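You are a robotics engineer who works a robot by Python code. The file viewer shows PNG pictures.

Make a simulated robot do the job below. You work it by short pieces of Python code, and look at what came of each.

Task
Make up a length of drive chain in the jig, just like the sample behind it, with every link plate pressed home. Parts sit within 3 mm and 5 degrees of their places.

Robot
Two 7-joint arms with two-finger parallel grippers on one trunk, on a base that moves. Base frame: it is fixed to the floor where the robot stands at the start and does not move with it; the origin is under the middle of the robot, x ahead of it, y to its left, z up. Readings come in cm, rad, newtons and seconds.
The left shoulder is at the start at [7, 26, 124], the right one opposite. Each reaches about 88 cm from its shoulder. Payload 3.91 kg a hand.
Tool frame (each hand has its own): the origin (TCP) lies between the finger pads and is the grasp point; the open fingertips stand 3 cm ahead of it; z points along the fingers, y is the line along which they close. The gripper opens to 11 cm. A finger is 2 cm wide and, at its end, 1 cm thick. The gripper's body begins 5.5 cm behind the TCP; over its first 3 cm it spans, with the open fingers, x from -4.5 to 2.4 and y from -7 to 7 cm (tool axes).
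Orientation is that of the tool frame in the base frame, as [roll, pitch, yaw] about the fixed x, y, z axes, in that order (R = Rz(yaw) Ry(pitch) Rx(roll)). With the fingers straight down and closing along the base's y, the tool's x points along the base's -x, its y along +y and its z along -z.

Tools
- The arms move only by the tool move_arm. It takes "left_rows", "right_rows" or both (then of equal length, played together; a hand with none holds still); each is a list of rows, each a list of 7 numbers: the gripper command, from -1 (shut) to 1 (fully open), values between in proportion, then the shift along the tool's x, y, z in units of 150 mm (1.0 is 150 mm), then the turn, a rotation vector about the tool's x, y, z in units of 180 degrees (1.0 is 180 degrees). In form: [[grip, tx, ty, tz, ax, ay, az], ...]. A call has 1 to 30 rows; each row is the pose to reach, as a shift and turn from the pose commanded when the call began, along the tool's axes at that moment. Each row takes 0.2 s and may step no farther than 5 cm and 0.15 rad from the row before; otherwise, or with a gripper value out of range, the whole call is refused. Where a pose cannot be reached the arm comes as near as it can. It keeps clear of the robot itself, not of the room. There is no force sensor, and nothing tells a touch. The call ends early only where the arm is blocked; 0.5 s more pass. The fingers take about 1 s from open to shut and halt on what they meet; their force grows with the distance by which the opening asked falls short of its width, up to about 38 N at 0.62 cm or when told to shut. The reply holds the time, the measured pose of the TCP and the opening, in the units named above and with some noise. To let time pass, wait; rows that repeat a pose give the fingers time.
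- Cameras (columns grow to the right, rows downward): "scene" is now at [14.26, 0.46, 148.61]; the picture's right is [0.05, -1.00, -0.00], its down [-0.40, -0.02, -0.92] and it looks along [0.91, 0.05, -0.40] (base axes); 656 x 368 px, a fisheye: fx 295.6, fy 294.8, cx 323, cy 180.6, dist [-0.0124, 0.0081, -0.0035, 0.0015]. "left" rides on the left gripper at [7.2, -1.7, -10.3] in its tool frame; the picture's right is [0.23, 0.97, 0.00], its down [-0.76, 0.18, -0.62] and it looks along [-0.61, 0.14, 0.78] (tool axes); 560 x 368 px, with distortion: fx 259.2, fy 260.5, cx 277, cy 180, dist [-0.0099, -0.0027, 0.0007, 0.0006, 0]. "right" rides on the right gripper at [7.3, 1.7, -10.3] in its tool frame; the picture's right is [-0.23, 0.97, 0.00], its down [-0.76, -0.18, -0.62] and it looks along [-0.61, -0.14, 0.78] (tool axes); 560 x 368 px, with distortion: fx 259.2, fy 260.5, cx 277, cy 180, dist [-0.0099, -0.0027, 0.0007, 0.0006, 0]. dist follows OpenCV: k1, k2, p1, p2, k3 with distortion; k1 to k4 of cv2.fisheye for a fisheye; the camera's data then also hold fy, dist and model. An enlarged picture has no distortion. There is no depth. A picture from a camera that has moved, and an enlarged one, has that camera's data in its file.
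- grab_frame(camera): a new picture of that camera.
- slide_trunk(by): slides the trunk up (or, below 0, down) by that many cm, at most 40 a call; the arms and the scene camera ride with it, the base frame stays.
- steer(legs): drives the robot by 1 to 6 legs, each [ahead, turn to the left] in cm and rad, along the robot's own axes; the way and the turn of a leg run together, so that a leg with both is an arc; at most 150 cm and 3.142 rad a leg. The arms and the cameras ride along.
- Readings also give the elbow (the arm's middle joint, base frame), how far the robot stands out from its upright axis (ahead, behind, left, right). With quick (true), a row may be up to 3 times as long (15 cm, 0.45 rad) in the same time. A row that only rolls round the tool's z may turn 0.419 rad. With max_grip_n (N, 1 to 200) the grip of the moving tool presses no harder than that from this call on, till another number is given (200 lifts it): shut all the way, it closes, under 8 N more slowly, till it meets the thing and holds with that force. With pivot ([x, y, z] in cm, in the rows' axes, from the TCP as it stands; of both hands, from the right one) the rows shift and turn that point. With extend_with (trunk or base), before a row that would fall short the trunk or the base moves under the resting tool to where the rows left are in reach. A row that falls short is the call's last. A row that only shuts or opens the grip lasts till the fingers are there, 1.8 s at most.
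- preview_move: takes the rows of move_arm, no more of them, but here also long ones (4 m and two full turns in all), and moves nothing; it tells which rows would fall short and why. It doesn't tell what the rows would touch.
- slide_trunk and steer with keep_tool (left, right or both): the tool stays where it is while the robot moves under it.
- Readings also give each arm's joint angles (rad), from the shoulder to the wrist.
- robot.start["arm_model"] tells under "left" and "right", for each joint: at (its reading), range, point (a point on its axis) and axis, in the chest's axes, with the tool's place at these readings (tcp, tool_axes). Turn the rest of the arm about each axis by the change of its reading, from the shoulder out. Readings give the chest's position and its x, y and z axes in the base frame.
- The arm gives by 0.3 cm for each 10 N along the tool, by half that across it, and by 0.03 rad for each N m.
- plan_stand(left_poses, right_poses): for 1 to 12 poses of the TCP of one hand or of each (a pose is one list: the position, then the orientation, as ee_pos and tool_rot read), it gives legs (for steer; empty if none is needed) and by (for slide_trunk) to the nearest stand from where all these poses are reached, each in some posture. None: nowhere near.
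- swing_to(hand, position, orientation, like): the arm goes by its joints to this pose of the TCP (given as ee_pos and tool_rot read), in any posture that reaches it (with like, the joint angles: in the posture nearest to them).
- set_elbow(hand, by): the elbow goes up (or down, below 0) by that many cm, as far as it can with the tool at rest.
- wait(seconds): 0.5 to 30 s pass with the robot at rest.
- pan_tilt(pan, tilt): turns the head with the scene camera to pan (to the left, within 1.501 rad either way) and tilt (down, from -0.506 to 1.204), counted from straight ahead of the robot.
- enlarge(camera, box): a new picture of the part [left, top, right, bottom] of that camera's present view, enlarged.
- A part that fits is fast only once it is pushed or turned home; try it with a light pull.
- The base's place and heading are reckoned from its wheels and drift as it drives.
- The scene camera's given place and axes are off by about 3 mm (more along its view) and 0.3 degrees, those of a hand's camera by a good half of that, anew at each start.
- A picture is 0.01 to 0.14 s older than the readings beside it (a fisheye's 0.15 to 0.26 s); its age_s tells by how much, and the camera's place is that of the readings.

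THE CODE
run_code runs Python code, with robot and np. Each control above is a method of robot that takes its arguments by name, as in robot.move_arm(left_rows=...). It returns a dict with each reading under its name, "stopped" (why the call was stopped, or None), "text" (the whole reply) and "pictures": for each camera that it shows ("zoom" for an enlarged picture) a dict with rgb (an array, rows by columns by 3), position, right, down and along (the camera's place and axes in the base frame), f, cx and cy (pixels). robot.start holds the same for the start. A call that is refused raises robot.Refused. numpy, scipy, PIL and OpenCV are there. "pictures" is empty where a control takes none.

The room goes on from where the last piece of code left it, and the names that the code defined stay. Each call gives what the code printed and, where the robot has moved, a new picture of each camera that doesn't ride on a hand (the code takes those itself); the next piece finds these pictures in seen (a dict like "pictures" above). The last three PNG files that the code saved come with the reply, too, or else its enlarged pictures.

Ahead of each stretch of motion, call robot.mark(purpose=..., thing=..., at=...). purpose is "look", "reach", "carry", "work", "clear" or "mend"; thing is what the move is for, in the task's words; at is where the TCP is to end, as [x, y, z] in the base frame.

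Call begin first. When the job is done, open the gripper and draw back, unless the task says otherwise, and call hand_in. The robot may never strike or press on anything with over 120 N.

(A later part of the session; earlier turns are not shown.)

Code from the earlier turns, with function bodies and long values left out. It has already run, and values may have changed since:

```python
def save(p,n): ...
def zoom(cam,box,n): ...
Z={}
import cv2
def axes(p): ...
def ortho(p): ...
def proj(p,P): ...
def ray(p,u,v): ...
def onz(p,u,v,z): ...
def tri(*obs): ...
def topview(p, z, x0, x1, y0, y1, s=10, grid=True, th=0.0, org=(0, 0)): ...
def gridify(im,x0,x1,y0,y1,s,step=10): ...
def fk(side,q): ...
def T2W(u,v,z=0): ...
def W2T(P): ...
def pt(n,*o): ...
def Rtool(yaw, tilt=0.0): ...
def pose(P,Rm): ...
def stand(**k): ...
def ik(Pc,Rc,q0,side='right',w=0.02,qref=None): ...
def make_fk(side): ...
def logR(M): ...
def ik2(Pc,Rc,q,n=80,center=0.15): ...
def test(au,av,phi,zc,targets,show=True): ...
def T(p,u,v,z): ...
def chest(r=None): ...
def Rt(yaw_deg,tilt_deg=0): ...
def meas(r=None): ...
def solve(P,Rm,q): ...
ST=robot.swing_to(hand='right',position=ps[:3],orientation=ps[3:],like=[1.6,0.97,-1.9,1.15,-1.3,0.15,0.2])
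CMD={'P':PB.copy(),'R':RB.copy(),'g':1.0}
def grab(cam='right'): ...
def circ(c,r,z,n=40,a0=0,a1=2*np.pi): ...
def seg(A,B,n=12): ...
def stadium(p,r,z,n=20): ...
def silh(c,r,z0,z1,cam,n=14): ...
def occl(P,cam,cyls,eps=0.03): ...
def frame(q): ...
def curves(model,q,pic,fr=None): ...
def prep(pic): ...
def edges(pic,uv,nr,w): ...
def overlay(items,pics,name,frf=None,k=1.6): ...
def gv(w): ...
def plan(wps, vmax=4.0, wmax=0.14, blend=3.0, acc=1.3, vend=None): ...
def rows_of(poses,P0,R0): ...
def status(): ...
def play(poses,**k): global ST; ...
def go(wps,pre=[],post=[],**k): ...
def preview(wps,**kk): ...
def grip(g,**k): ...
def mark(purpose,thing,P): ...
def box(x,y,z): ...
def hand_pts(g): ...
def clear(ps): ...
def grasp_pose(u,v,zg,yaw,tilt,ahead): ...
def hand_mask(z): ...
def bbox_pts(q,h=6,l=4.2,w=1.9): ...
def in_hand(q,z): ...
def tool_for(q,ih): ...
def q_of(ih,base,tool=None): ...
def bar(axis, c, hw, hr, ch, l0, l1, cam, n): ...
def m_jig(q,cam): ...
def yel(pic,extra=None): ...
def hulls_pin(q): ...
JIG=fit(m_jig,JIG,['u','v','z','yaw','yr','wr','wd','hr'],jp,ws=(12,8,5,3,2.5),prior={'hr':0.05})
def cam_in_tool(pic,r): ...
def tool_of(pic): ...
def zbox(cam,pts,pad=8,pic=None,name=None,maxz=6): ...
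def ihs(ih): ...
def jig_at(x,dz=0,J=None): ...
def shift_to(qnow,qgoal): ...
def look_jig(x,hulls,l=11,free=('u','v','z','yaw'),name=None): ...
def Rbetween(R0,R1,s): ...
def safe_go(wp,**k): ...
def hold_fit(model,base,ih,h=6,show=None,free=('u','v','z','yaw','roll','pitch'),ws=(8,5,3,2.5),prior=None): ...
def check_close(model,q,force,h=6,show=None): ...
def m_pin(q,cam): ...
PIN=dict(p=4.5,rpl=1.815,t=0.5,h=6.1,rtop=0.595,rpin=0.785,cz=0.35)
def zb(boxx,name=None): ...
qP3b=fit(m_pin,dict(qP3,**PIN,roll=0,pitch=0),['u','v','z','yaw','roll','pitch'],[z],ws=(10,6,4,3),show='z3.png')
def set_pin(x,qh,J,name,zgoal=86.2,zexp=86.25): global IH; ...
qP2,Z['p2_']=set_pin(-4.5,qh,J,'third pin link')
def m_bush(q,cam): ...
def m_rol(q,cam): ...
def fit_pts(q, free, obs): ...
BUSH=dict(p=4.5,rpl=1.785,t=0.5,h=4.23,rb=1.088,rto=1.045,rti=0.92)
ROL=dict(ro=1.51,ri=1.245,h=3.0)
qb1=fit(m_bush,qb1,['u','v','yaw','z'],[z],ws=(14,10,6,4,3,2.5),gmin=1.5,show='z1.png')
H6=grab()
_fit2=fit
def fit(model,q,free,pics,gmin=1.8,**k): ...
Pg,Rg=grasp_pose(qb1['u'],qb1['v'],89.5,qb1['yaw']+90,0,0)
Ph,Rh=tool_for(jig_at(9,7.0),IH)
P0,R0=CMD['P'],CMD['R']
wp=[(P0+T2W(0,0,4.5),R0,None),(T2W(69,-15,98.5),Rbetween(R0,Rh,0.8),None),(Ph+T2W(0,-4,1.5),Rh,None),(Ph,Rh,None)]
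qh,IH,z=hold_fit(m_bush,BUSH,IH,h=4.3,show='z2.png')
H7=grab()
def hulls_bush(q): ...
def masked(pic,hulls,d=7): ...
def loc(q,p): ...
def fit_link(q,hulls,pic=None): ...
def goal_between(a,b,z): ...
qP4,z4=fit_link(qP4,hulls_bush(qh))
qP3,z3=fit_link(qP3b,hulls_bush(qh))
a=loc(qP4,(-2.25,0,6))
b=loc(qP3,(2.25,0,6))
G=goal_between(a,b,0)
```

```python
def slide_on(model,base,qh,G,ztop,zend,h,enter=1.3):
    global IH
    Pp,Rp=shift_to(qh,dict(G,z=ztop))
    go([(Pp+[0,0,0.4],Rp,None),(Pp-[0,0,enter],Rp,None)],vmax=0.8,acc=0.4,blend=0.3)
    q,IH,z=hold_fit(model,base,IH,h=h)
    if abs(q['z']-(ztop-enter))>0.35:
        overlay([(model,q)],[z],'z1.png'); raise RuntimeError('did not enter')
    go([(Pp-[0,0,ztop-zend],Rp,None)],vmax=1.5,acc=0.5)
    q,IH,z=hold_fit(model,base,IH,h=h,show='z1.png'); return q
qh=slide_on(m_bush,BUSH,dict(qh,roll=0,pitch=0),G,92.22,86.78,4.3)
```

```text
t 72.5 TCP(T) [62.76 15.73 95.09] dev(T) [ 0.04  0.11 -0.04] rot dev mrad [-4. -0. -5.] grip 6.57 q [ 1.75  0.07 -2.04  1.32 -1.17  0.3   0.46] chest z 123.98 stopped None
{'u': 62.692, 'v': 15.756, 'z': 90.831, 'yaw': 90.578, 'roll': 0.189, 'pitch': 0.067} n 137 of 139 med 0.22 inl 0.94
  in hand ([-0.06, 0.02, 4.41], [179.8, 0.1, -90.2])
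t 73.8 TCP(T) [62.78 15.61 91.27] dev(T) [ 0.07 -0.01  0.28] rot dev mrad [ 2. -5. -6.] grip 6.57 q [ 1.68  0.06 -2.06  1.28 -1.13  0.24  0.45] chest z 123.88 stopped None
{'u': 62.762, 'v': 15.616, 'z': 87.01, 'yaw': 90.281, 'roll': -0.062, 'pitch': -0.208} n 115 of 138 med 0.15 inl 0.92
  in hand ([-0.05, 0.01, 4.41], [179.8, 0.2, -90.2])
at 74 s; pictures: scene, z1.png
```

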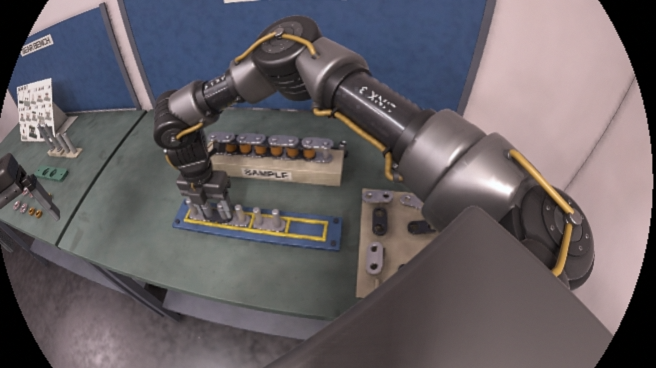

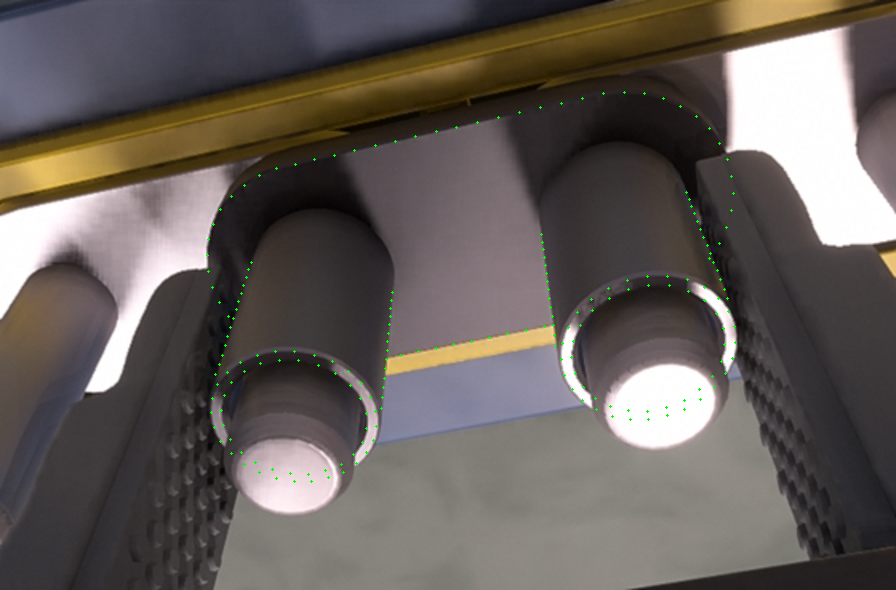

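```python
mark('clear','first bush link',CMD['P']+[0,0,8])
grip(gv(7.6))
def hulls_tops(xs,J=None,z0=4.0):
    out=[]
    for c in xs: out.append(np.array([T2W(c[0]+0.8*np.cos(a),c[1]+0.8*np.sin(a),z) for a in np.linspace(0,6.28,16) for z in(86.22+z0,92.28)]))
    return out
z=zbox('right',bbox_pts(qh,h=5.5),pad=30,name='z2.png'); Z['b1set']=z
qK1=fit(m_bush,qh,['u','v','z','yaw','roll','pitch'],[masked(z,hulls_tops([loc(qh,(s*2.25,0,0)) for s in(1,-1)],z0=4.9))],ws=(8,5,3,2.5),show='z1.png')
Z['sc1']=zbox('scene',bbox_pts(jig_at(9),l=9),pad=3,name='z3.png')
```

```text
t 74.9 TCP(T) [62.74 15.56 91.  ] dev(T) [ 0.02 -0.06  0.01] rot dev mrad [ 0. -2.  2.] grip 7.55 q [ 1.68  0.06 -2.06  1.29 -1.13  0.24  0.44] chest z 123.94 stopped None
{'u': 62.722, 'v': 15.574, 'z': 86.982, 'yaw': 90.443, 'roll': -0.066, 'pitch': -0.264} n 124 of 124 med 0.19 inl 0.93
at 75 s; pictures: scene, z2.png, z1.png, z3.png
```

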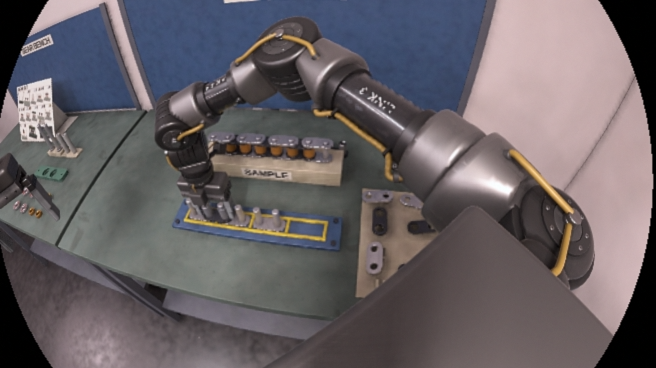

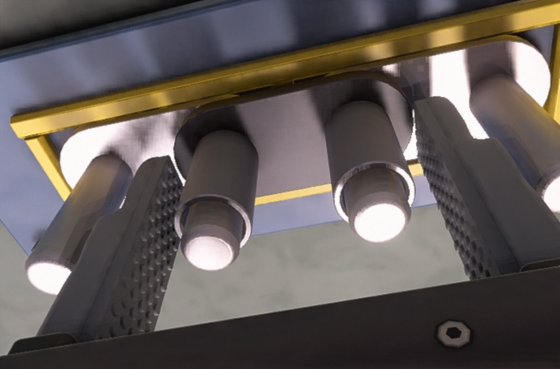

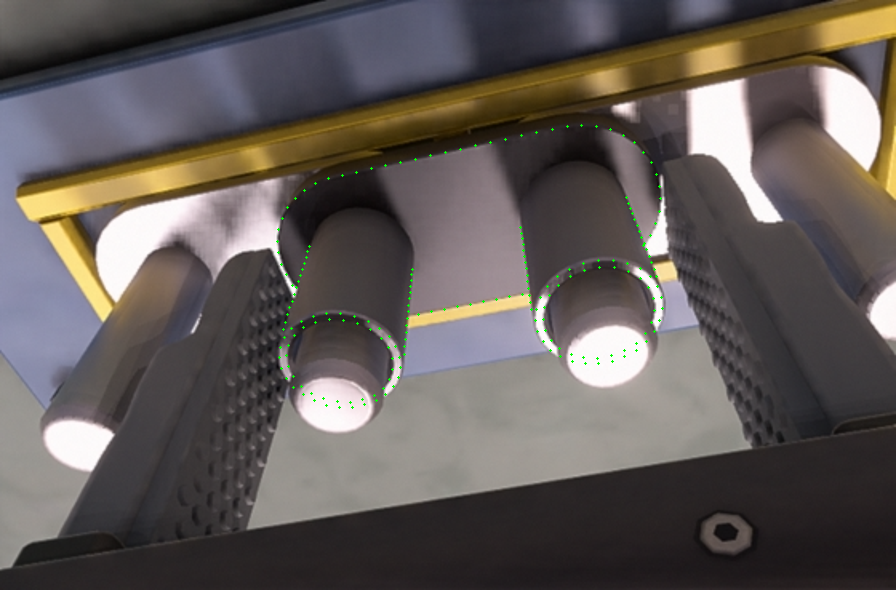

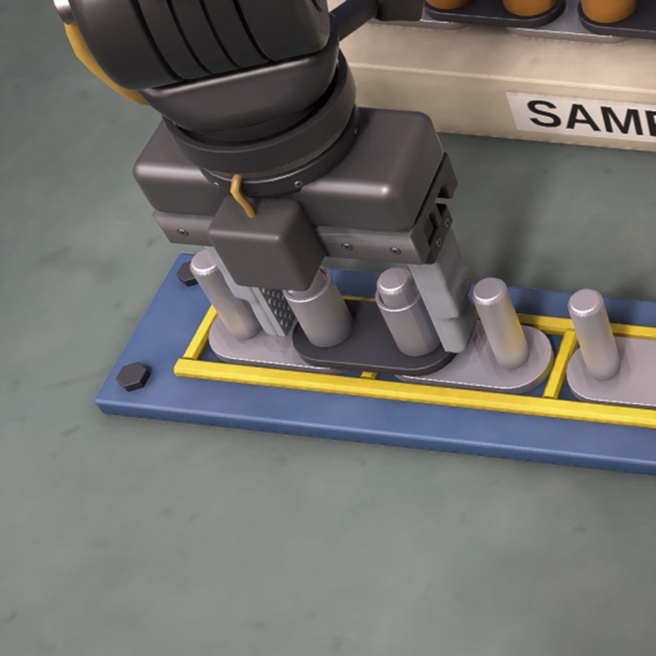

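```python
qb2=dict(BUSH,u=90.35,v=-10.65,z=85.15,yaw=86.9)
Pg,Rg=grasp_pose(qb2['u'],qb2['v'],88.5,qb2['yaw']+90,4,1.4)
P0,R0=CMD['P'],CMD['R']
mark('reach','second bush link',Pg)
safe_go([(P0+[0,0,9.8],R0,None),(Pg+T2W(0,0,11.2),Rg,gv(8.4)),(Pg+[0,0,5],Rg,None)],blend=4)
z=zbox('right',bbox_pts(qb2,h=4.3),pad=20); Z['hb2']=z
qb2=fit(m_bush,qb2,['u','v','yaw','z'],[z],ws=(14,10,6,4,3,2.5),show='z1.png')
H8=grab(); save(H8,'z2.png')
Z['sc2']=zbox('scene',[T2W(u,v,zz) for u in(80,93) for v in(-17,0) for zz in(85,103)],pad=2,name='z3.png')
```

```text
max u 101.6  min z 88.8
17 rows: every row is in reach
t 78.7 TCP(T) [ 90.46 -10.69  95.04] dev(T) [ 0.02 -0.04  0.14] rot dev mrad [ 3. -1.  1.] grip 8.36 q [ 1.78  0.68 -2.25  1.11 -1.16  0.45 -0.29] chest z 124.21 stopped None
{'u': 90.371, 'v': -10.65, 'yaw': 86.633, 'z': 85.274} n 206 of 211 med 0.48 inl 0.80
at 79 s; pictures: scene, z1.png, z2.png, z3.png
```

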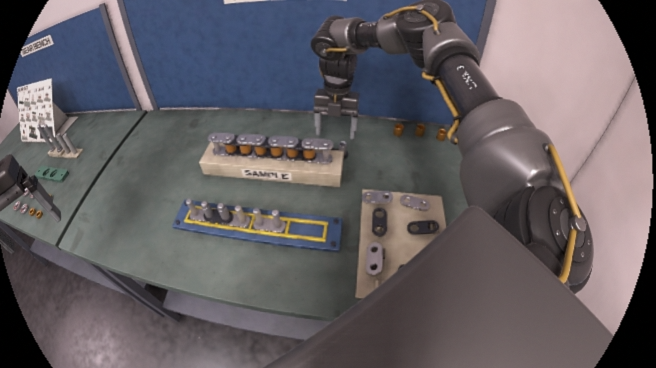

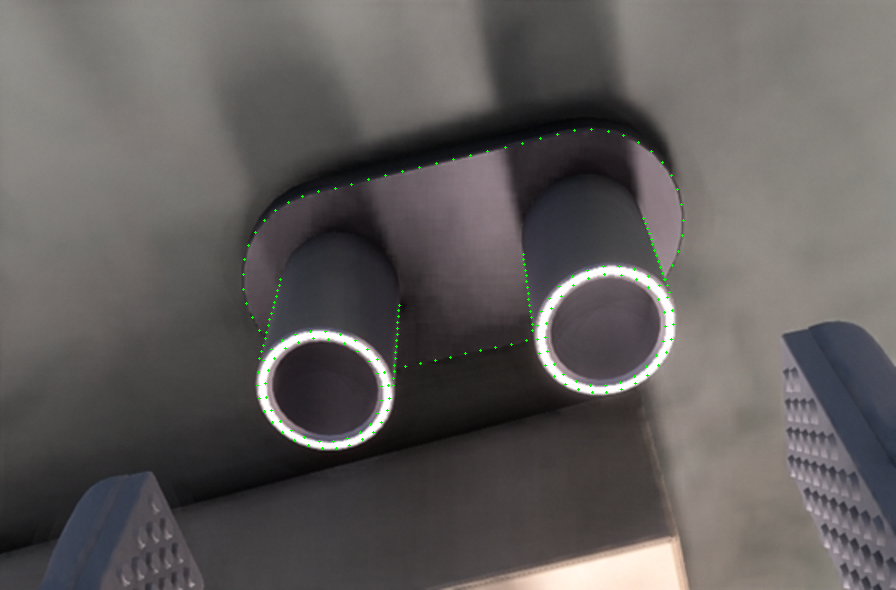

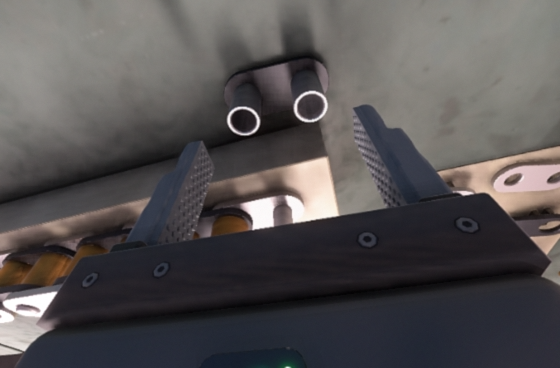

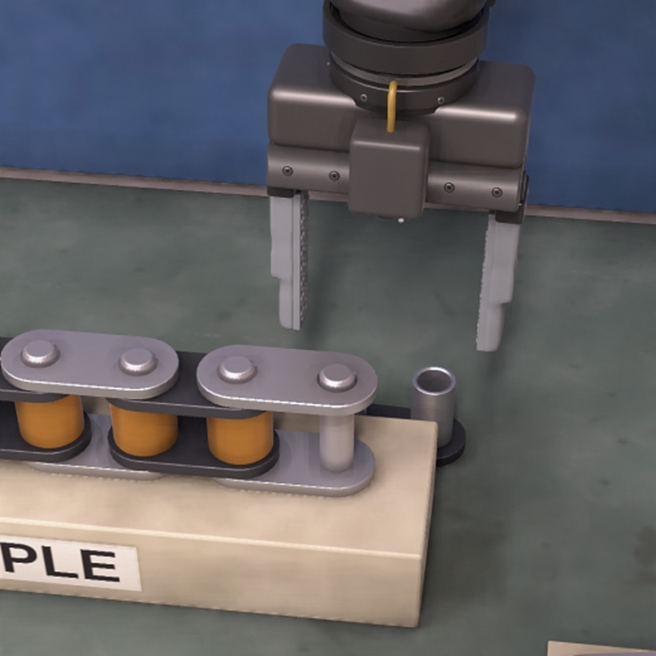

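```python
print('block back edge',W2T(onz(H8,318,122,85)),W2T(onz(H8,328,156,89)),'pin foot',W2T(onz(H8,283,212,89.6)))
Pg,Rg=grasp_pose(qb2['u'],qb2['v'],88.5,qb2['yaw']+90,4,1.4)
go([(Pg+[0,0,3],Rg,None),(Pg,Rg,None)],vmax=2.0,acc=0.8)
q3,IH,z=check_close(m_bush,qb2,25,h=4.3)
Ph,Rh=tool_for(jig_at(0,7.1),IH); P0,R0=CMD['P'],CMD['R']
wp=[(P0+T2W(0,0,12.3),R0,None),(Ph+T2W(4,-2,4.5),Rh,None),(Ph,Rh,None)]
for P,Rm,g in plan(wp,blend=3): print(W2T(P+Rm@IH[0]).round(1),end=' ')
mark('carry','second bush link onto the pins',Ph-[0,0,6.4])
safe_go(wp,blend=3,vend=0.8)
qh,IH,z=hold_fit(m_bush,BUSH,IH,h=4.3,show='z2.png')
qP3,z3=fit_link(qP3,hulls_bush(qh)+hulls_bush(qK1)); qP2,z2=fit_link(qP2,hulls_bush(qh))
overlay([(m_pin,qP2),(m_pin,qP3)],[z3,z2],'z1.png',k=1.3)
a=loc(qP3,(-2.25,0,6)); b=loc(qP2,(2.25,0,6)); print('pin tops',a,b,np.linalg.norm(a-b)); G=goal_between(a,b,0); print(G)
print('bush feet',loc(qh,(2.25,0,0)),loc(qh,(-2.25,0,0)))
```

```text
block back edge [ 86.31 -13.28  85.  ] [ 85.62 -13.41  89.  ] pin foot [81.03 -8.56 89.6 ]
t 80.1 TCP(T) [ 90.38 -10.7   89.9 ] dev(T) [-0.09 -0.04  0.  ] rot dev mrad [ 4. -0. -1.] grip 8.36 q [ 1.66  0.67 -2.19  1.05 -1.12  0.4  -0.31] chest z 124.06 stopped None
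{'u': 90.305, 'v': -10.676, 'yaw': 86.738, 'z': 85.096} n 203 of 207 med 0.47 inl 0.82
t 81.3 TCP(T) [ 90.41 -10.7   89.85] dev(T) [-0.06 -0.05 -0.05] rot dev mrad [ 4. -0. -1.] grip 6.55 q [ 1.66  0.67 -2.19  1.05 -1.12  0.4  -0.31] chest z 124.05 stopped None
{'u': 90.362, 'v': -10.674, 'yaw': 87.194, 'z': 85.12, 'roll': -0.248, 'pitch': 0.36} n 142 of 146 med 0.45 inl 0.81
  in hand ([0.24, 0.04, 4.73], [175.8, -0.4, -90.7])
[ 90.4 -10.7  86. ] [ 90.4 -10.7  88. ] [ 90.4 -10.7  91.3] [ 90.3 -10.7  95.1] [88.9 -9.8 97.3] [85.8 -7.8 97.5] [82.6 -5.7 97.6] [79.3 -3.6 97.6] [76.1 -1.5 97.7] [72.9  0.6 97.7] [69.6  2.7 97.8] [66.5  4.6 97.2] [64.4  5.7 95.3] [63.1  6.4 93.9] [62.6  6.6 93.3] max u 101.6  min z 87.6
16 rows: every row is in reach
t 84.9 TCP(T) [62.68  6.76 98.12] dev(T) [0.01 0.12 0.07] rot dev mrad [-0. -2. -2.] grip 6.55 q [ 1.83  0.34 -1.98  1.73 -1.17  0.24  0.6 ] chest z 123.81 stopped None
{'u': 62.541, 'v': 6.822, 'z': 93.481, 'yaw': 89.312, 'roll': -0.036, 'pitch': -0.389} n 147 of 147 med 0.25 inl 0.95
  in hand ([0.21, 0.01, 4.76], [175.9, 0.1, -90.2])
{'u': 62.53, 'v': 11.365, 'z': 86.198, 'yaw': 89.498, 'roll': -0.012, 'pitch': -0.113} n 63 of 63 med 0.18 inl 0.88
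{'u': 62.447, 'v': 2.3, 'z': 86.167, 'yaw': 90.969, 'roll': 0.103, 'pitch': -0.129} n 136 of 139 med 0.41 inl 0.80
pin tops [62.51  9.1  92.19] [62.42  4.54 92.17] 4.567765853276743
{'u': np.float64(62.464781479114436), 'v': np.float64(6.819595569698061), 'z': 0, 'yaw': np.float64(88.88424281359718)}
bush feet [62.57  9.07 93.5 ] [62.51  4.57 93.47]
at 85 s; pictures: scene, z2.png, z1.png
```

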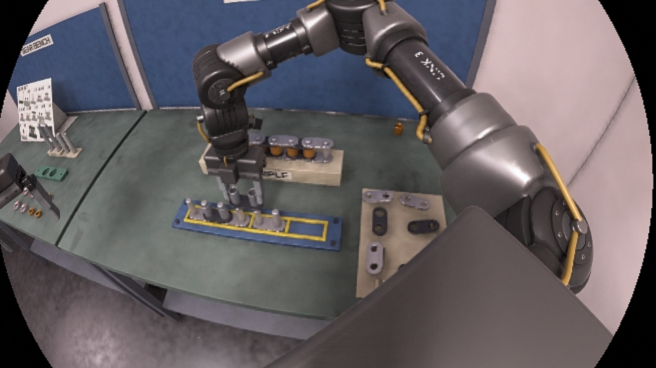

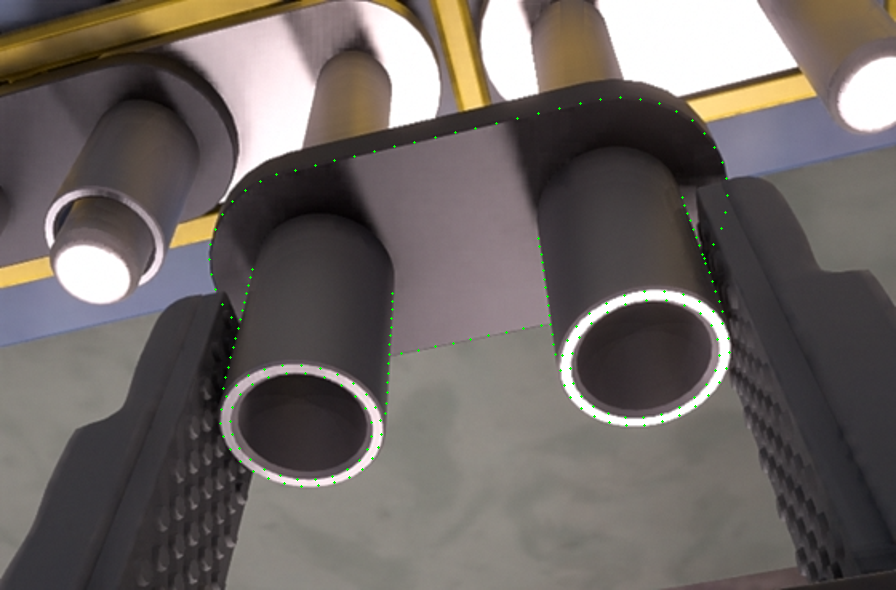

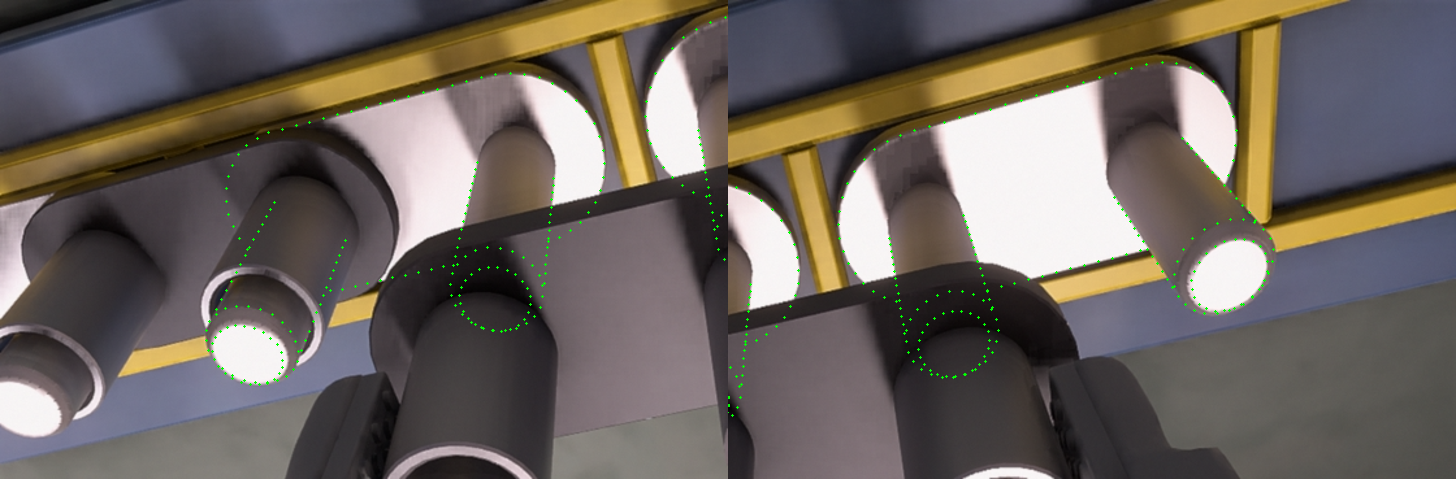

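```python
qh=slide_on(m_bush,BUSH,dict(qh,roll=0,pitch=0),G,92.2,86.88,4.3)
if abs(qh['z']-86.95)<0.2:
    mark('clear','second bush link',CMD['P']+[0,0,8])
    grip(gv(7.5))
    z=zbox('right',bbox_pts(qh,h=5.5),pad=30); Z['b2set']=z
    qK2=fit(m_bush,qh,['u','v','z','yaw','roll','pitch'],[masked(z,hulls_tops([loc(qh,(s*2.25,0,0)) for s in(1,-1)],z0=4.9))],ws=(8,5,3,2.5),show='z1.png')
    Z['sc3']=zbox('scene',bbox_pts(jig_at(4),l=14),pad=3,name='z3.png')
    Z['sc4']=zbox('scene',[T2W(u,v,zz) for u in(100,106) for v in(-55,-27) for zz in(85,89)],pad=2,name='z2.png')
```

```text
t 86.2 TCP(T) [62.66  6.69 95.57] dev(T) [0.07 0.05 0.1 ] rot dev mrad [ 1. -3. -4.] grip 6.55 q [ 1.78  0.33 -2.01  1.73 -1.13  0.2   0.61] chest z 123.89 stopped None
{'u': 62.563, 'v': 6.687, 'z': 90.897, 'yaw': 88.938, 'roll': -0.113, 'pitch': -0.529} n 146 of 146 med 0.26 inl 0.96
  in hand ([0.2, 0.02, 4.76], [176.0, 0.0, -90.2])
t 87.5 TCP(T) [62.62  6.68 91.79] dev(T) [0.03 0.04 0.34] rot dev mrad [-2. -3. -3.] grip 6.55 q [ 1.71  0.32 -2.03  1.68 -1.1   0.14  0.58] chest z 123.9 stopped None
{'u': 62.59, 'v': 6.67, 'z': 87.036, 'yaw': 88.759, 'roll': -0.018, 'pitch': -0.247} n 118 of 145 med 0.15 inl 0.93
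  in hand ([0.2, 0.01, 4.77], [176.0, 0.1, -90.1])
t 88.1 TCP(T) [62.48  6.66 91.47] dev(T) [-0.11  0.02  0.02] rot dev mrad [-2. -3. -3.] grip 7.47 q [ 1.71  0.31 -2.04  1.68 -1.1   0.14  0.58] chest z 123.88 stopped None
{'u': 62.591, 'v': 6.754, 'z': 87.017, 'yaw': 88.779, 'roll': -0.278, 'pitch': -0.353} n 114 of 114 med 0.20 inl 0.94
at 88 s; pictures: scene, z1.png, z3.png, z2.png
```

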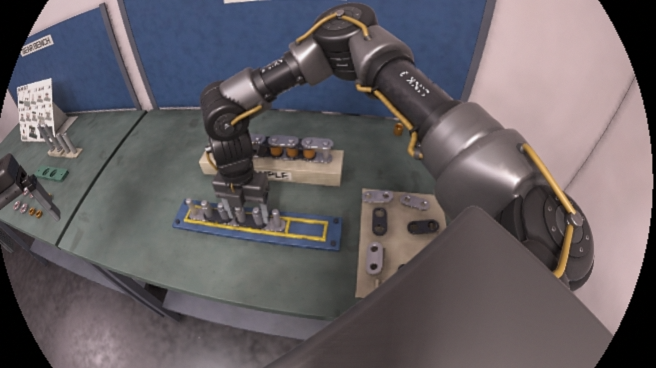

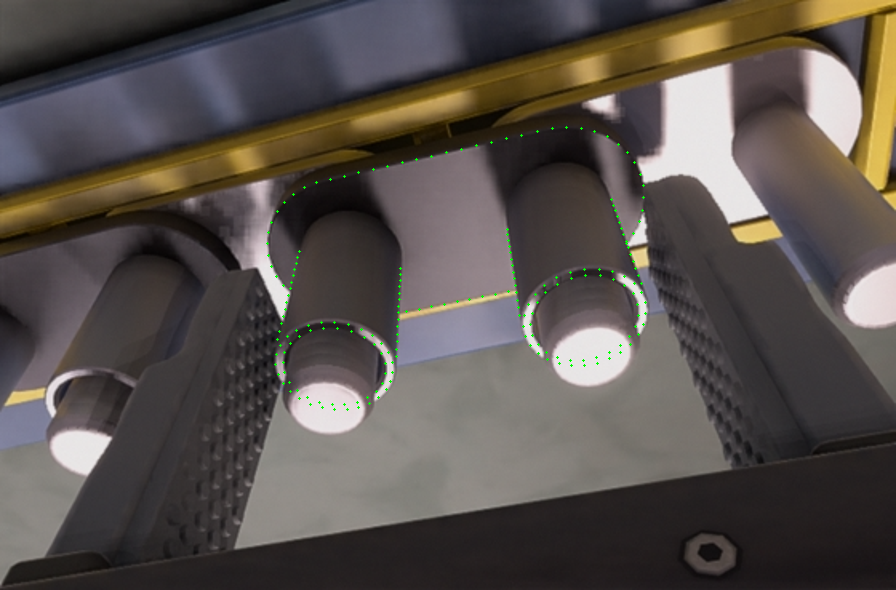

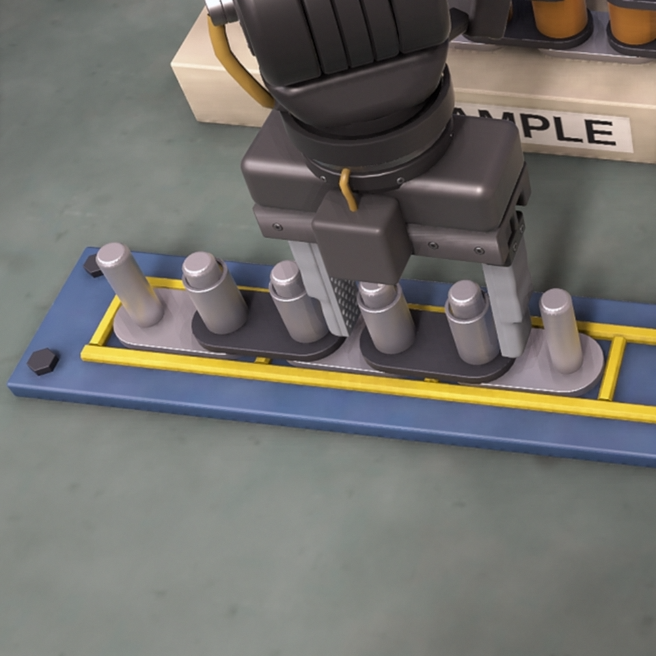

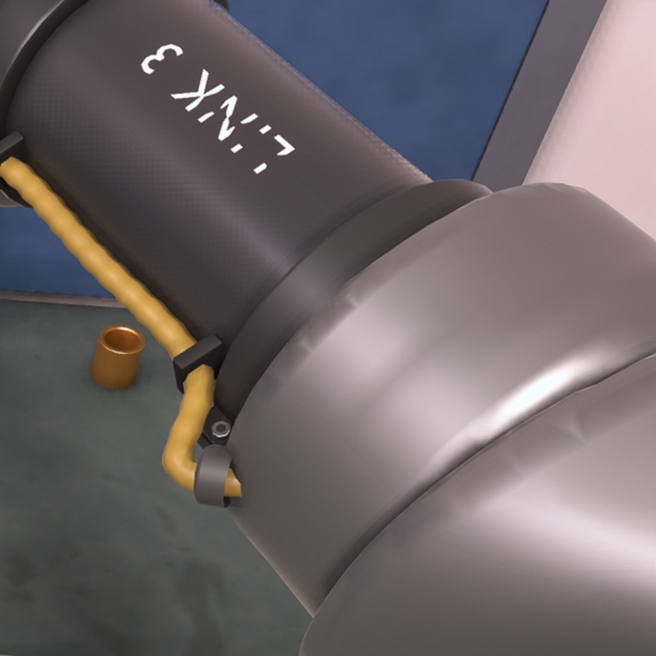

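```python
def rol_hull(q):
    o,Rm=frame(q); return o+np.vstack([circ((0,0),q['ro'],z,24)[0] for z in(0,q['h'])])@Rm.T
def rol_init(pic,q,span=1.2):
    f=pic['rgb'].astype(np.float32); m=((f[...,0]-f[...,2])/(f.sum(-1)+40)>0.17)&(f[...,0]>1.22*f[...,1]); valid=~pic['_mask']
    best=None
    for st,sp in((0.3,span),(0.08,0.24)):
        q0_=q if best is None else best[1]
        for du in np.arange(-sp,sp+1e-6,st):
            for dv in np.arange(-sp,sp+1e-6,st):
                qq=dict(q0_,u=q0_['u']+du,v=q0_['v']+dv); mm=np.zeros(m.shape,np.uint8)
                cv2.fillConvexPoly(mm,cv2.convexHull(proj(pic,rol_hull(qq)).astype(np.int32)),1); mm=(mm>0)&valid
                s=(mm&m).sum()/max(1,(mm|(m&valid)).sum())
                if best is None or s>best[0]: best=(s,qq)
    print('  iou %.2f'%best[0]); return best[1]
def look_rol(q,show='z1.png',free=('u','v')):
    z=zbox('right',bbox_pts(q,h=3,l=1.5,w=1.5),pad=22)
    q=rol_init(z,q); q=fit(m_rol,q,list(free),[z],ws=(10,7,5,3,2.5),show=show); return q,z
RYAW,RTILT=25,15
far=[(102.85,-30.0),(104.1,-37.7),(103.1,-45.4),(102.1,-52.3)]
qr=dict(ROL,u=far[0][0],v=far[0][1],z=85.05,yaw=0)
Pg,Rg=grasp_pose(qr['u'],qr['v'],87.1,RYAW,RTILT,1.9)
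P0,R0=CMD['P'],CMD['R']
wp=[(P0+[0,0,6],R0,None),(T2W(72,-18,99),Rt(115,6),gv(6)),(Pg-4.5*Rg[:,2]+T2W(-5,0,2.5),Rt(RYAW+8,RTILT),gv(5.2)),(Pg-4.5*Rg[:,2],Rg,None)]
preview(wp+[(Pg,Rg,None)],blend=4)
mark('reach','first roller',Pg)
safe_go(wp,blend=4,wmax=0.146)
qr,z=look_rol(qr,free=('u','v','ro','ri','h')); Z['hr1']=z
save(grab(),'z2.png')
```

```text
26 rows: every row is in reach
max u 104.8  min z 89.2
24 rows: every row is in reach
t 94.0 TCP(T) [101.35 -30.7   93.37] dev(T) [0.   0.   0.09] rot dev mrad [ 2. -1.  3.] grip 5.27 q [ 1.72  1.15 -2.07  1.1  -1.01  0.14  1.92] chest z 123.97 stopped None
  iou 0.95
{'u': 103.093, 'v': -30.084, 'ro': 1.521, 'ri': 1.244, 'h': 3.008} n 148 of 148 med 0.30 inl 0.86
at 94 s; pictures: scene, z1.png, z2.png
```

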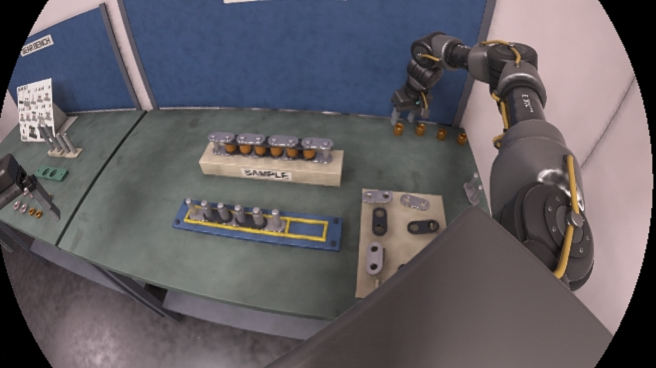

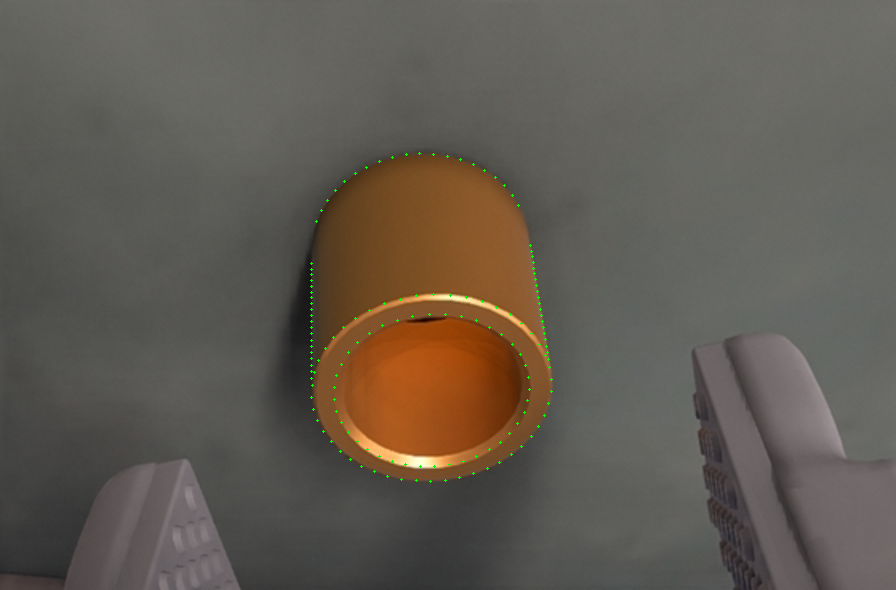

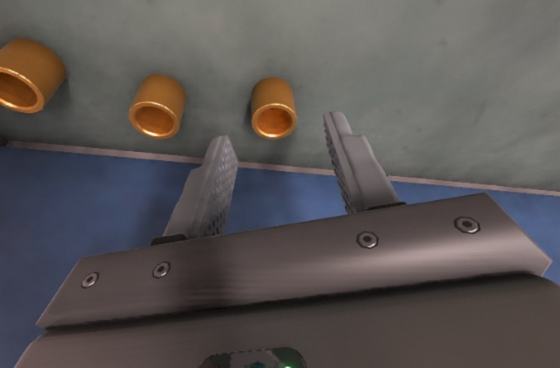

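```python
ROL=dict(ro=1.518,ri=1.244,h=3.0)
def take_rol(qr,yaw,tilt,name):
    Pg,Rg=grasp_pose(qr['u'],qr['v'],87.1,yaw,tilt,1.9)
    go([(Pg-2.5*Rg[:,2],Rg,None),(Pg,Rg,None)],vmax=2.0,acc=0.8)
    z=zbox('right',bbox_pts(qr,h=3,l=1.5,w=1.5),pad=14); q=fit(m_rol,qr,['u','v'],[z],ws=(14,10,6,4,3))
    if q['_in']<0.55 or np.hypot(q['u']-qr['u'],q['v']-qr['v'])>0.45:
        overlay([(m_rol,q)],[z],'z1.png'); save(grab(),'z2.png'); raise RuntimeError('roller not where expected')
    grip(-1,max_grip_n=14)
    z=zbox('right',bbox_pts(qr,h=3,l=1.5,w=1.5),pad=14); q=fit(m_rol,q,['u','v'],[z],ws=(14,10,6,4,3))
    q['yaw']=yaw; ih=in_hand(q,z); print('  in hand',ihs(ih)); 
    if not 2.7<ST['right_grip_width']<3.15: raise RuntimeError('odd width')
    return ih
def m_post(q,cam):
    # bush top ring with its pin; z = top of the bush
    c=(0,0); hp=q['hp']
    cs=[circ(c,0.595,hp,24),circ(c,0.785,hp-0.32,24),circ(c,1.045,0,28),circ(c,0.92,0,28)]+silh(c,1.088,-q['dn'],-0.15,cam,16)+silh(c,0.785,0.1,hp-0.4,cam,8)
    if q['dn']>3: d=np.arctan2(cam[1],cam[0]); cs.append(circ(c,1.088,-3.73,14,d-1.3,d+1.3))
    return cs,[(c,1.088,-4,-0.05),(c,0.785,-4,hp-0.32)]
def post_hulls(q):
    o,Rm=frame(q); return [o+np.vstack([circ((0,0),r,z,16)[0] for z in zs]) for r,zs in((q.get('rr',1.09),(-3.7,0)),(0.79,(0,1.05)))]
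POST=[dict(u=62.56-0.0017*x,v=6.72+x,z=91.22,yaw=0,hp=1.03,dn=3.5) for x in np.arange(-15.75,16,4.5)]
qr.update(ROL); IH=take_rol(qr,RYAW,RTILT,'first roller')
def carry_rol(k,name,via=None):
    Ph,Rh=tool_for(dict(u=POST[k]['u'],v=POST[k]['v'],z=93.3,yaw=90),IH); P0,R0=CMD['P'],CMD['R']
    wp=via(P0,R0,Ph,Rh) if via else [(P0+T2W(-5,3,12),Rbetween(R0,Rh,0.15),None),(Ph+T2W(3,-3.5,4.0),Rh,None),(Ph,Rh,None)]
    print('bottom path',[W2T(P+Rm@IH[0]).round(1).tolist() for P,Rm,g in plan(wp,blend=4)][::2])
    mark('carry',name+' onto a bush',Ph-[0,0,5.8])
    safe_go(wp,blend=4,vend=0.8)
carry_rol(6,'first roller')
pic=grab(); save(pic,'z2.png')
qh=q_of(IH,ROL,tool_of(pic))
z=zbox('right',np.vstack([rol_hull(qh)]+post_hulls(POST[6])),pad=10,pic=pic)
q2=fit(m_rol,qh,['u','v'],[z],ws=(6,4,3,2.5)); print('pred',round(qh['u'],3),round(qh['v'],3),round(qh['z'],3))
qp=fit(m_post,POST[6],['u','v'],[masked(z,[rol_hull(qh)]+post_hulls(POST[5]))],ws=(10,6,4,3,2.5))
overlay([(m_rol,q2),(m_post,qp)],[z],'z1.png',k=2)
```

```text
t 95.4 TCP(T) [102.48 -30.22  89.01] dev(T) [-0.17  0.07  0.07] rot dev mrad [ 2. -1.  3.] grip 5.27 q [ 1.57  1.07 -2.06  0.95 -0.9   0.2   1.9 ] chest z 123.97 stopped None
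{'u': 102.944, 'v': -30.271} n 144 of 148 med 0.43 inl 0.82
t 97.8 TCP(T) [102.47 -30.21  89.01] dev(T) [-0.18  0.09  0.07] rot dev mrad [4. 3. 1.] grip 2.94 q [ 1.57  1.07 -2.06  0.95 -0.91  0.2   1.9 ] chest z 123.97 stopped None
{'u': 102.881, 'v': -30.186} n 80 of 83 med 0.41 inl 0.76
  in hand ([0.73, 0.0, 3.95], [179.8, -15.0, -179.9])
bottom path [[102.6, -30.0, 85.7], [100.5, -28.7, 90.6], [97.2, -26.0, 96.4], [92.5, -20.1, 97.0], [87.6, -13.9, 97.0], [82.8, -7.6, 97.1], [77.9, -1.3, 97.2], [73.0, 4.9, 97.2], [68.1, 11.2, 97.3], [64.0, 16.3, 95.2], [62.5, 18.0, 93.3]]
max u 105.7  min z 86.5
22 rows: every row is in reach
t 102.8 TCP(T) [62.7  17.78 97.25] dev(T) [ 0.14  0.13 -0.06] rot dev mrad [ 1.  3. -3.] grip 2.94 q [ 1.72  0.23 -1.89  1.51 -1.06  0.04  2.08] chest z 124.01 stopped None
{'u': 62.601, 'v': 18.093} n 78 of 81 med 0.43 inl 0.81
pred 62.603 18.089 93.459
{'u': 62.781, 'v': 17.984} n 92 of 98 med 0.37 inl 0.83
at 103 s; pictures: scene, z2.png, z1.png
```

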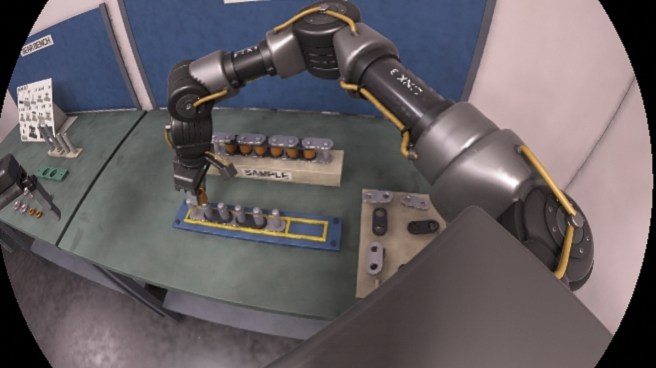

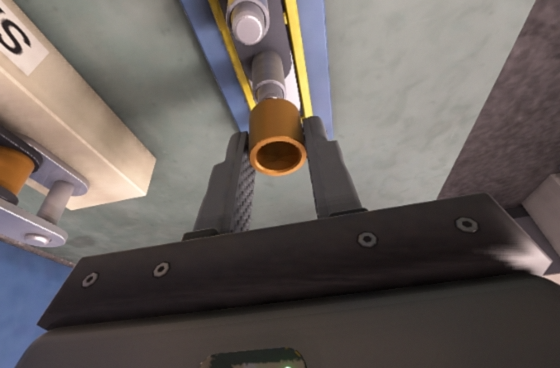

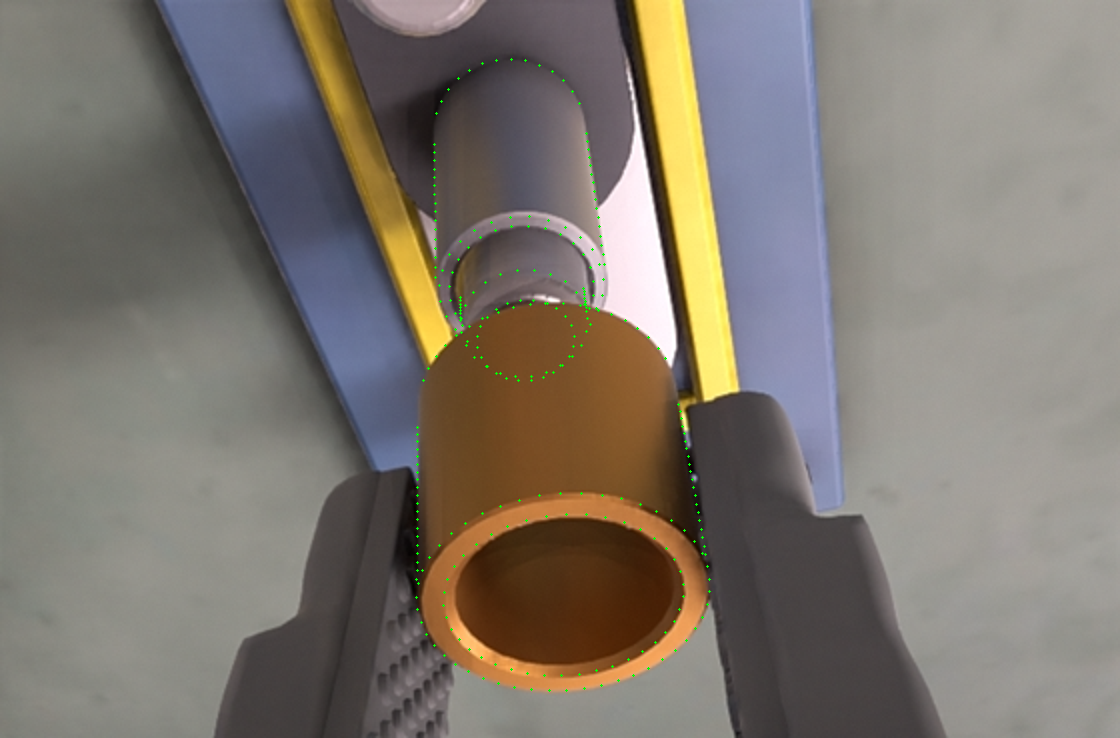

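```python
def rol_now(show=None,extra=()):
    pic=grab(); qh=q_of(IH,ROL,tool_of(pic)); z=zbox('right',rol_hull(qh),pad=16,pic=pic)
    q=fit(m_rol,qh,['u','v','z'],[masked(z,list(extra))],ws=(12,8,5,3,2.5),show=show,prior={'u':0.05,'v':0.05}); print('  slip along z %.2f'%(q['z']-qh['z'])); return q,qh
def put_rol(k,qh,qp,name,zend=87.56):
    Pp,Rp=shift_to(dict(qh,roll=0,pitch=0),dict(u=qp['u'],v=qp['v'],z=91.22,yaw=qh['yaw']))
    go([(Pp+[0,0,1.2],Rp,None),(Pp-[0,0,0.9],Rp,None)],vmax=1.0,acc=0.45,blend=0.3)
    q,qk=rol_now('z2.png')
    if q['z']>90.75: raise RuntimeError('roller did not enter')
    go([(Pp-[0,0,91.22-zend],Rp,None)],vmax=1.5,acc=0.5)
    q,qk=rol_now('z1.png',post_hulls(POST[k-1]))
    if q['z']>zend+0.35: raise RuntimeError('roller not down')
    mark('clear',name,CMD['P']+[0,0,7]); grip(gv(4.6))
    z=zbox('right',rol_hull(q),pad=30); q=fit(m_rol,q,['u','v','z'],[masked(z,post_hulls(POST[k-1]))],ws=(8,5,3,2.5),show='z1.png',prior={'u':0.05,'v':0.05})
    POST[k]['rr']=1.52; return q
qR6=put_rol(6,q2,qp,'first roller')
```

```text
t 104.3 TCP(T) [62.78 17.78 94.12] dev(T) [ 0.05  0.24 -0.05] rot dev mrad [ 1.  3. -3.] grip 2.94 q [ 1.68  0.22 -1.93  1.49 -1.01  0.02  2.07] chest z 123.82 stopped None
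{'u': 62.708, 'v': 17.931, 'z': 90.221} n 79 of 81 med 0.54 inl 0.84
  slip along z 0.04
t 105.4 TCP(T) [62.82 17.66 91.49] dev(T) [0.09 0.12 0.08] rot dev mrad [ 1.  3. -3.] grip 2.94 q [ 1.63  0.21 -1.95  1.46 -0.98 -0.02  2.04] chest z 123.82 stopped None
{'u': 62.85, 'v': 17.957, 'z': 87.604} n 47 of 65 med 0.47 inl 0.64
  slip along z 0.07
t 106.2 TCP(T) [62.84 17.68 91.47] dev(T) [0.1  0.14 0.06] rot dev mrad [ 1.  3. -3.] grip 4.64 q [ 1.63  0.21 -1.95  1.46 -0.98 -0.02  2.04] chest z 123.82 stopped None
{'u': 62.87, 'v': 18.021, 'z': 87.534} n 118 of 131 med 0.38 inl 0.72
at 106 s; pictures: scene, z2.png, z1.png
```

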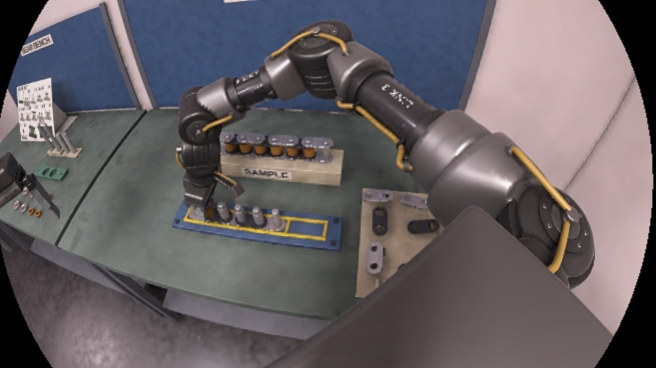

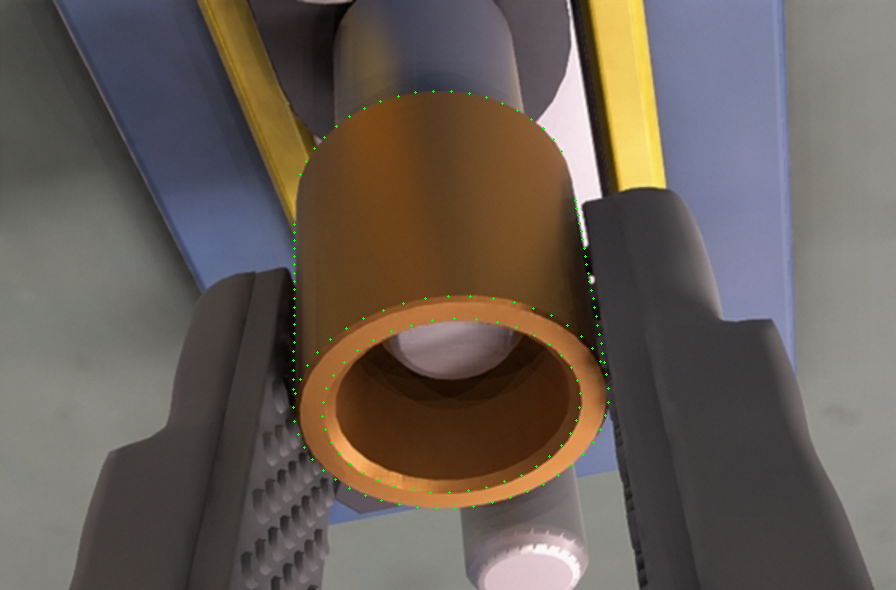

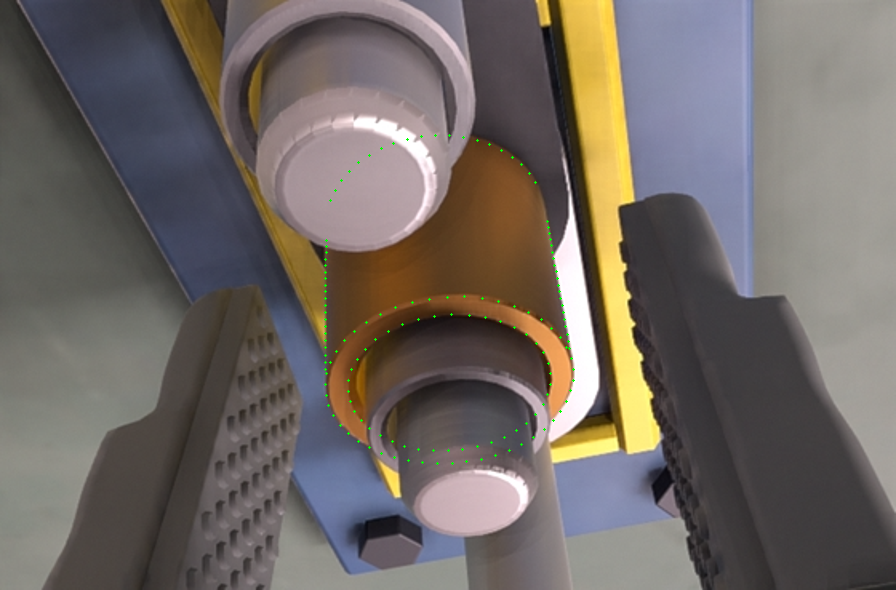

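```python
def reach_rol(uv,name,yaw=RYAW,tilt=RTILT):
    qr=dict(ROL,u=uv[0],v=uv[1],z=85.05,yaw=0)
    Pg,Rg=grasp_pose(qr['u'],qr['v'],87.1,yaw,tilt,1.9); P0,R0=CMD['P'],CMD['R']
    Phv=Pg-4.5*Rg[:,2]
    wp=[(P0+[0,0,9.3],R0,None),(np.r_[(Phv+T2W(-6,5,0))[:2],100.7],Rbetween(R0,Rg,0.92),gv(5.2)),(Phv,Rg,None)]
    r=preview(wp+[(Pg,Rg,None)],blend=4)
    if 'short' in r['text']: raise RuntimeError('short')
    mark('reach',name,Pg); safe_go(wp,blend=4)
    qr,z=look_rol(qr,show='z3.png')
    if qr['_in']<0.55: raise RuntimeError('poor fit')
    return qr
def aim_rol(k):
    pic=grab(); qh=q_of(IH,ROL,tool_of(pic))
    z=zbox('right',np.vstack([rol_hull(qh)]+post_hulls(POST[k])),pad=10,pic=pic)
    q2=fit(m_rol,qh,['u','v'],[z],ws=(6,4,3,2.5)); print('pred',round(qh['u'],3),round(qh['v'],3),round(qh['z'],3))
    qp=fit(m_post,POST[k],['u','v'],[masked(z,[rol_hull(qh)]+post_hulls(POST[k-1]))],ws=(12,8,6,4,3,2.5))
    overlay([(m_rol,q2),(m_post,qp)],[z],'z1.png',k=1.8); return q2,qp
for p in POST: p['hp']=1.12; p['u']+=0.12
qr=reach_rol((104.3,-37.85),'second roller')
IH=take_rol(qr,RYAW,RTILT,'second roller')
carry_rol(5,'second roller')
q2,qp=aim_rol(5)
```

```text
25 rows: every row is in reach
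max u 106.2  min z 89.1
24 rows: every row is in reach
t 111.4 TCP(T) [102.72 -38.56  93.35] dev(T) [-0.08 -0.01  0.07] rot dev mrad [4. 7. 7.] grip 5.12 q [ 1.69  1.22 -2.07  0.94 -1.01  0.24  1.71] chest z 124.19 stopped None
  iou 0.94
{'u': 103.991, 'v': -37.683} n 146 of 148 med 0.35 inl 0.86
t 112.7 TCP(T) [103.54 -37.87  88.94] dev(T) [-0.    0.02  0.  ] rot dev mrad [5. 5. 7.] grip 5.12 q [ 1.53  1.15 -2.05  0.83 -0.89  0.3   1.74] chest z 124.19 stopped None
{'u': 104.06, 'v': -37.775} n 145 of 148 med 0.47 inl 0.76
t 115.0 TCP(T) [103.53 -37.9   88.99] dev(T) [-0.02 -0.01  0.05] rot dev mrad [ 3.  1. -3.] grip 2.95 q [ 1.53  1.16 -2.04  0.84 -0.89  0.29  1.75] chest z 124.19 stopped None
{'u': 104.117, 'v': -37.537} n 77 of 83 med 0.60 inl 0.80
  in hand ([0.54, 0.01, 3.95], [179.9, -15.1, 179.7])
bottom path [[103.7, -37.5, 85.7], [101.7, -36.2, 90.5], [98.4, -33.7, 96.3], [93.9, -27.8, 97.0], [89.2, -21.5, 97.1], [84.5, -15.2, 97.1], [79.8, -8.9, 97.2], [75.1, -2.6, 97.2], [70.4, 3.6, 97.3], [65.8, 9.8, 96.9], [63.1, 13.0, 93.8]]
max u 106.6  min z 86.5
23 rows: every row is in reach
t 120.8 TCP(T) [62.66 12.91 97.19] dev(T) [-0.03 -0.06 -0.07] rot dev mrad [-2.  1. -4.] grip 2.95 q [ 1.74  0.34 -1.9   1.71 -1.06 -0.02  2.16] chest z 123.94 stopped None
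{'u': 62.728, 'v': 13.426} n 79 of 80 med 0.60 inl 0.73
pred 62.72 13.421 93.315
{'u': 62.849, 'v': 13.392} n 84 of 86 med 0.27 inl 0.87
at 121 s; pictures: scene, z3.png, z1.png
```

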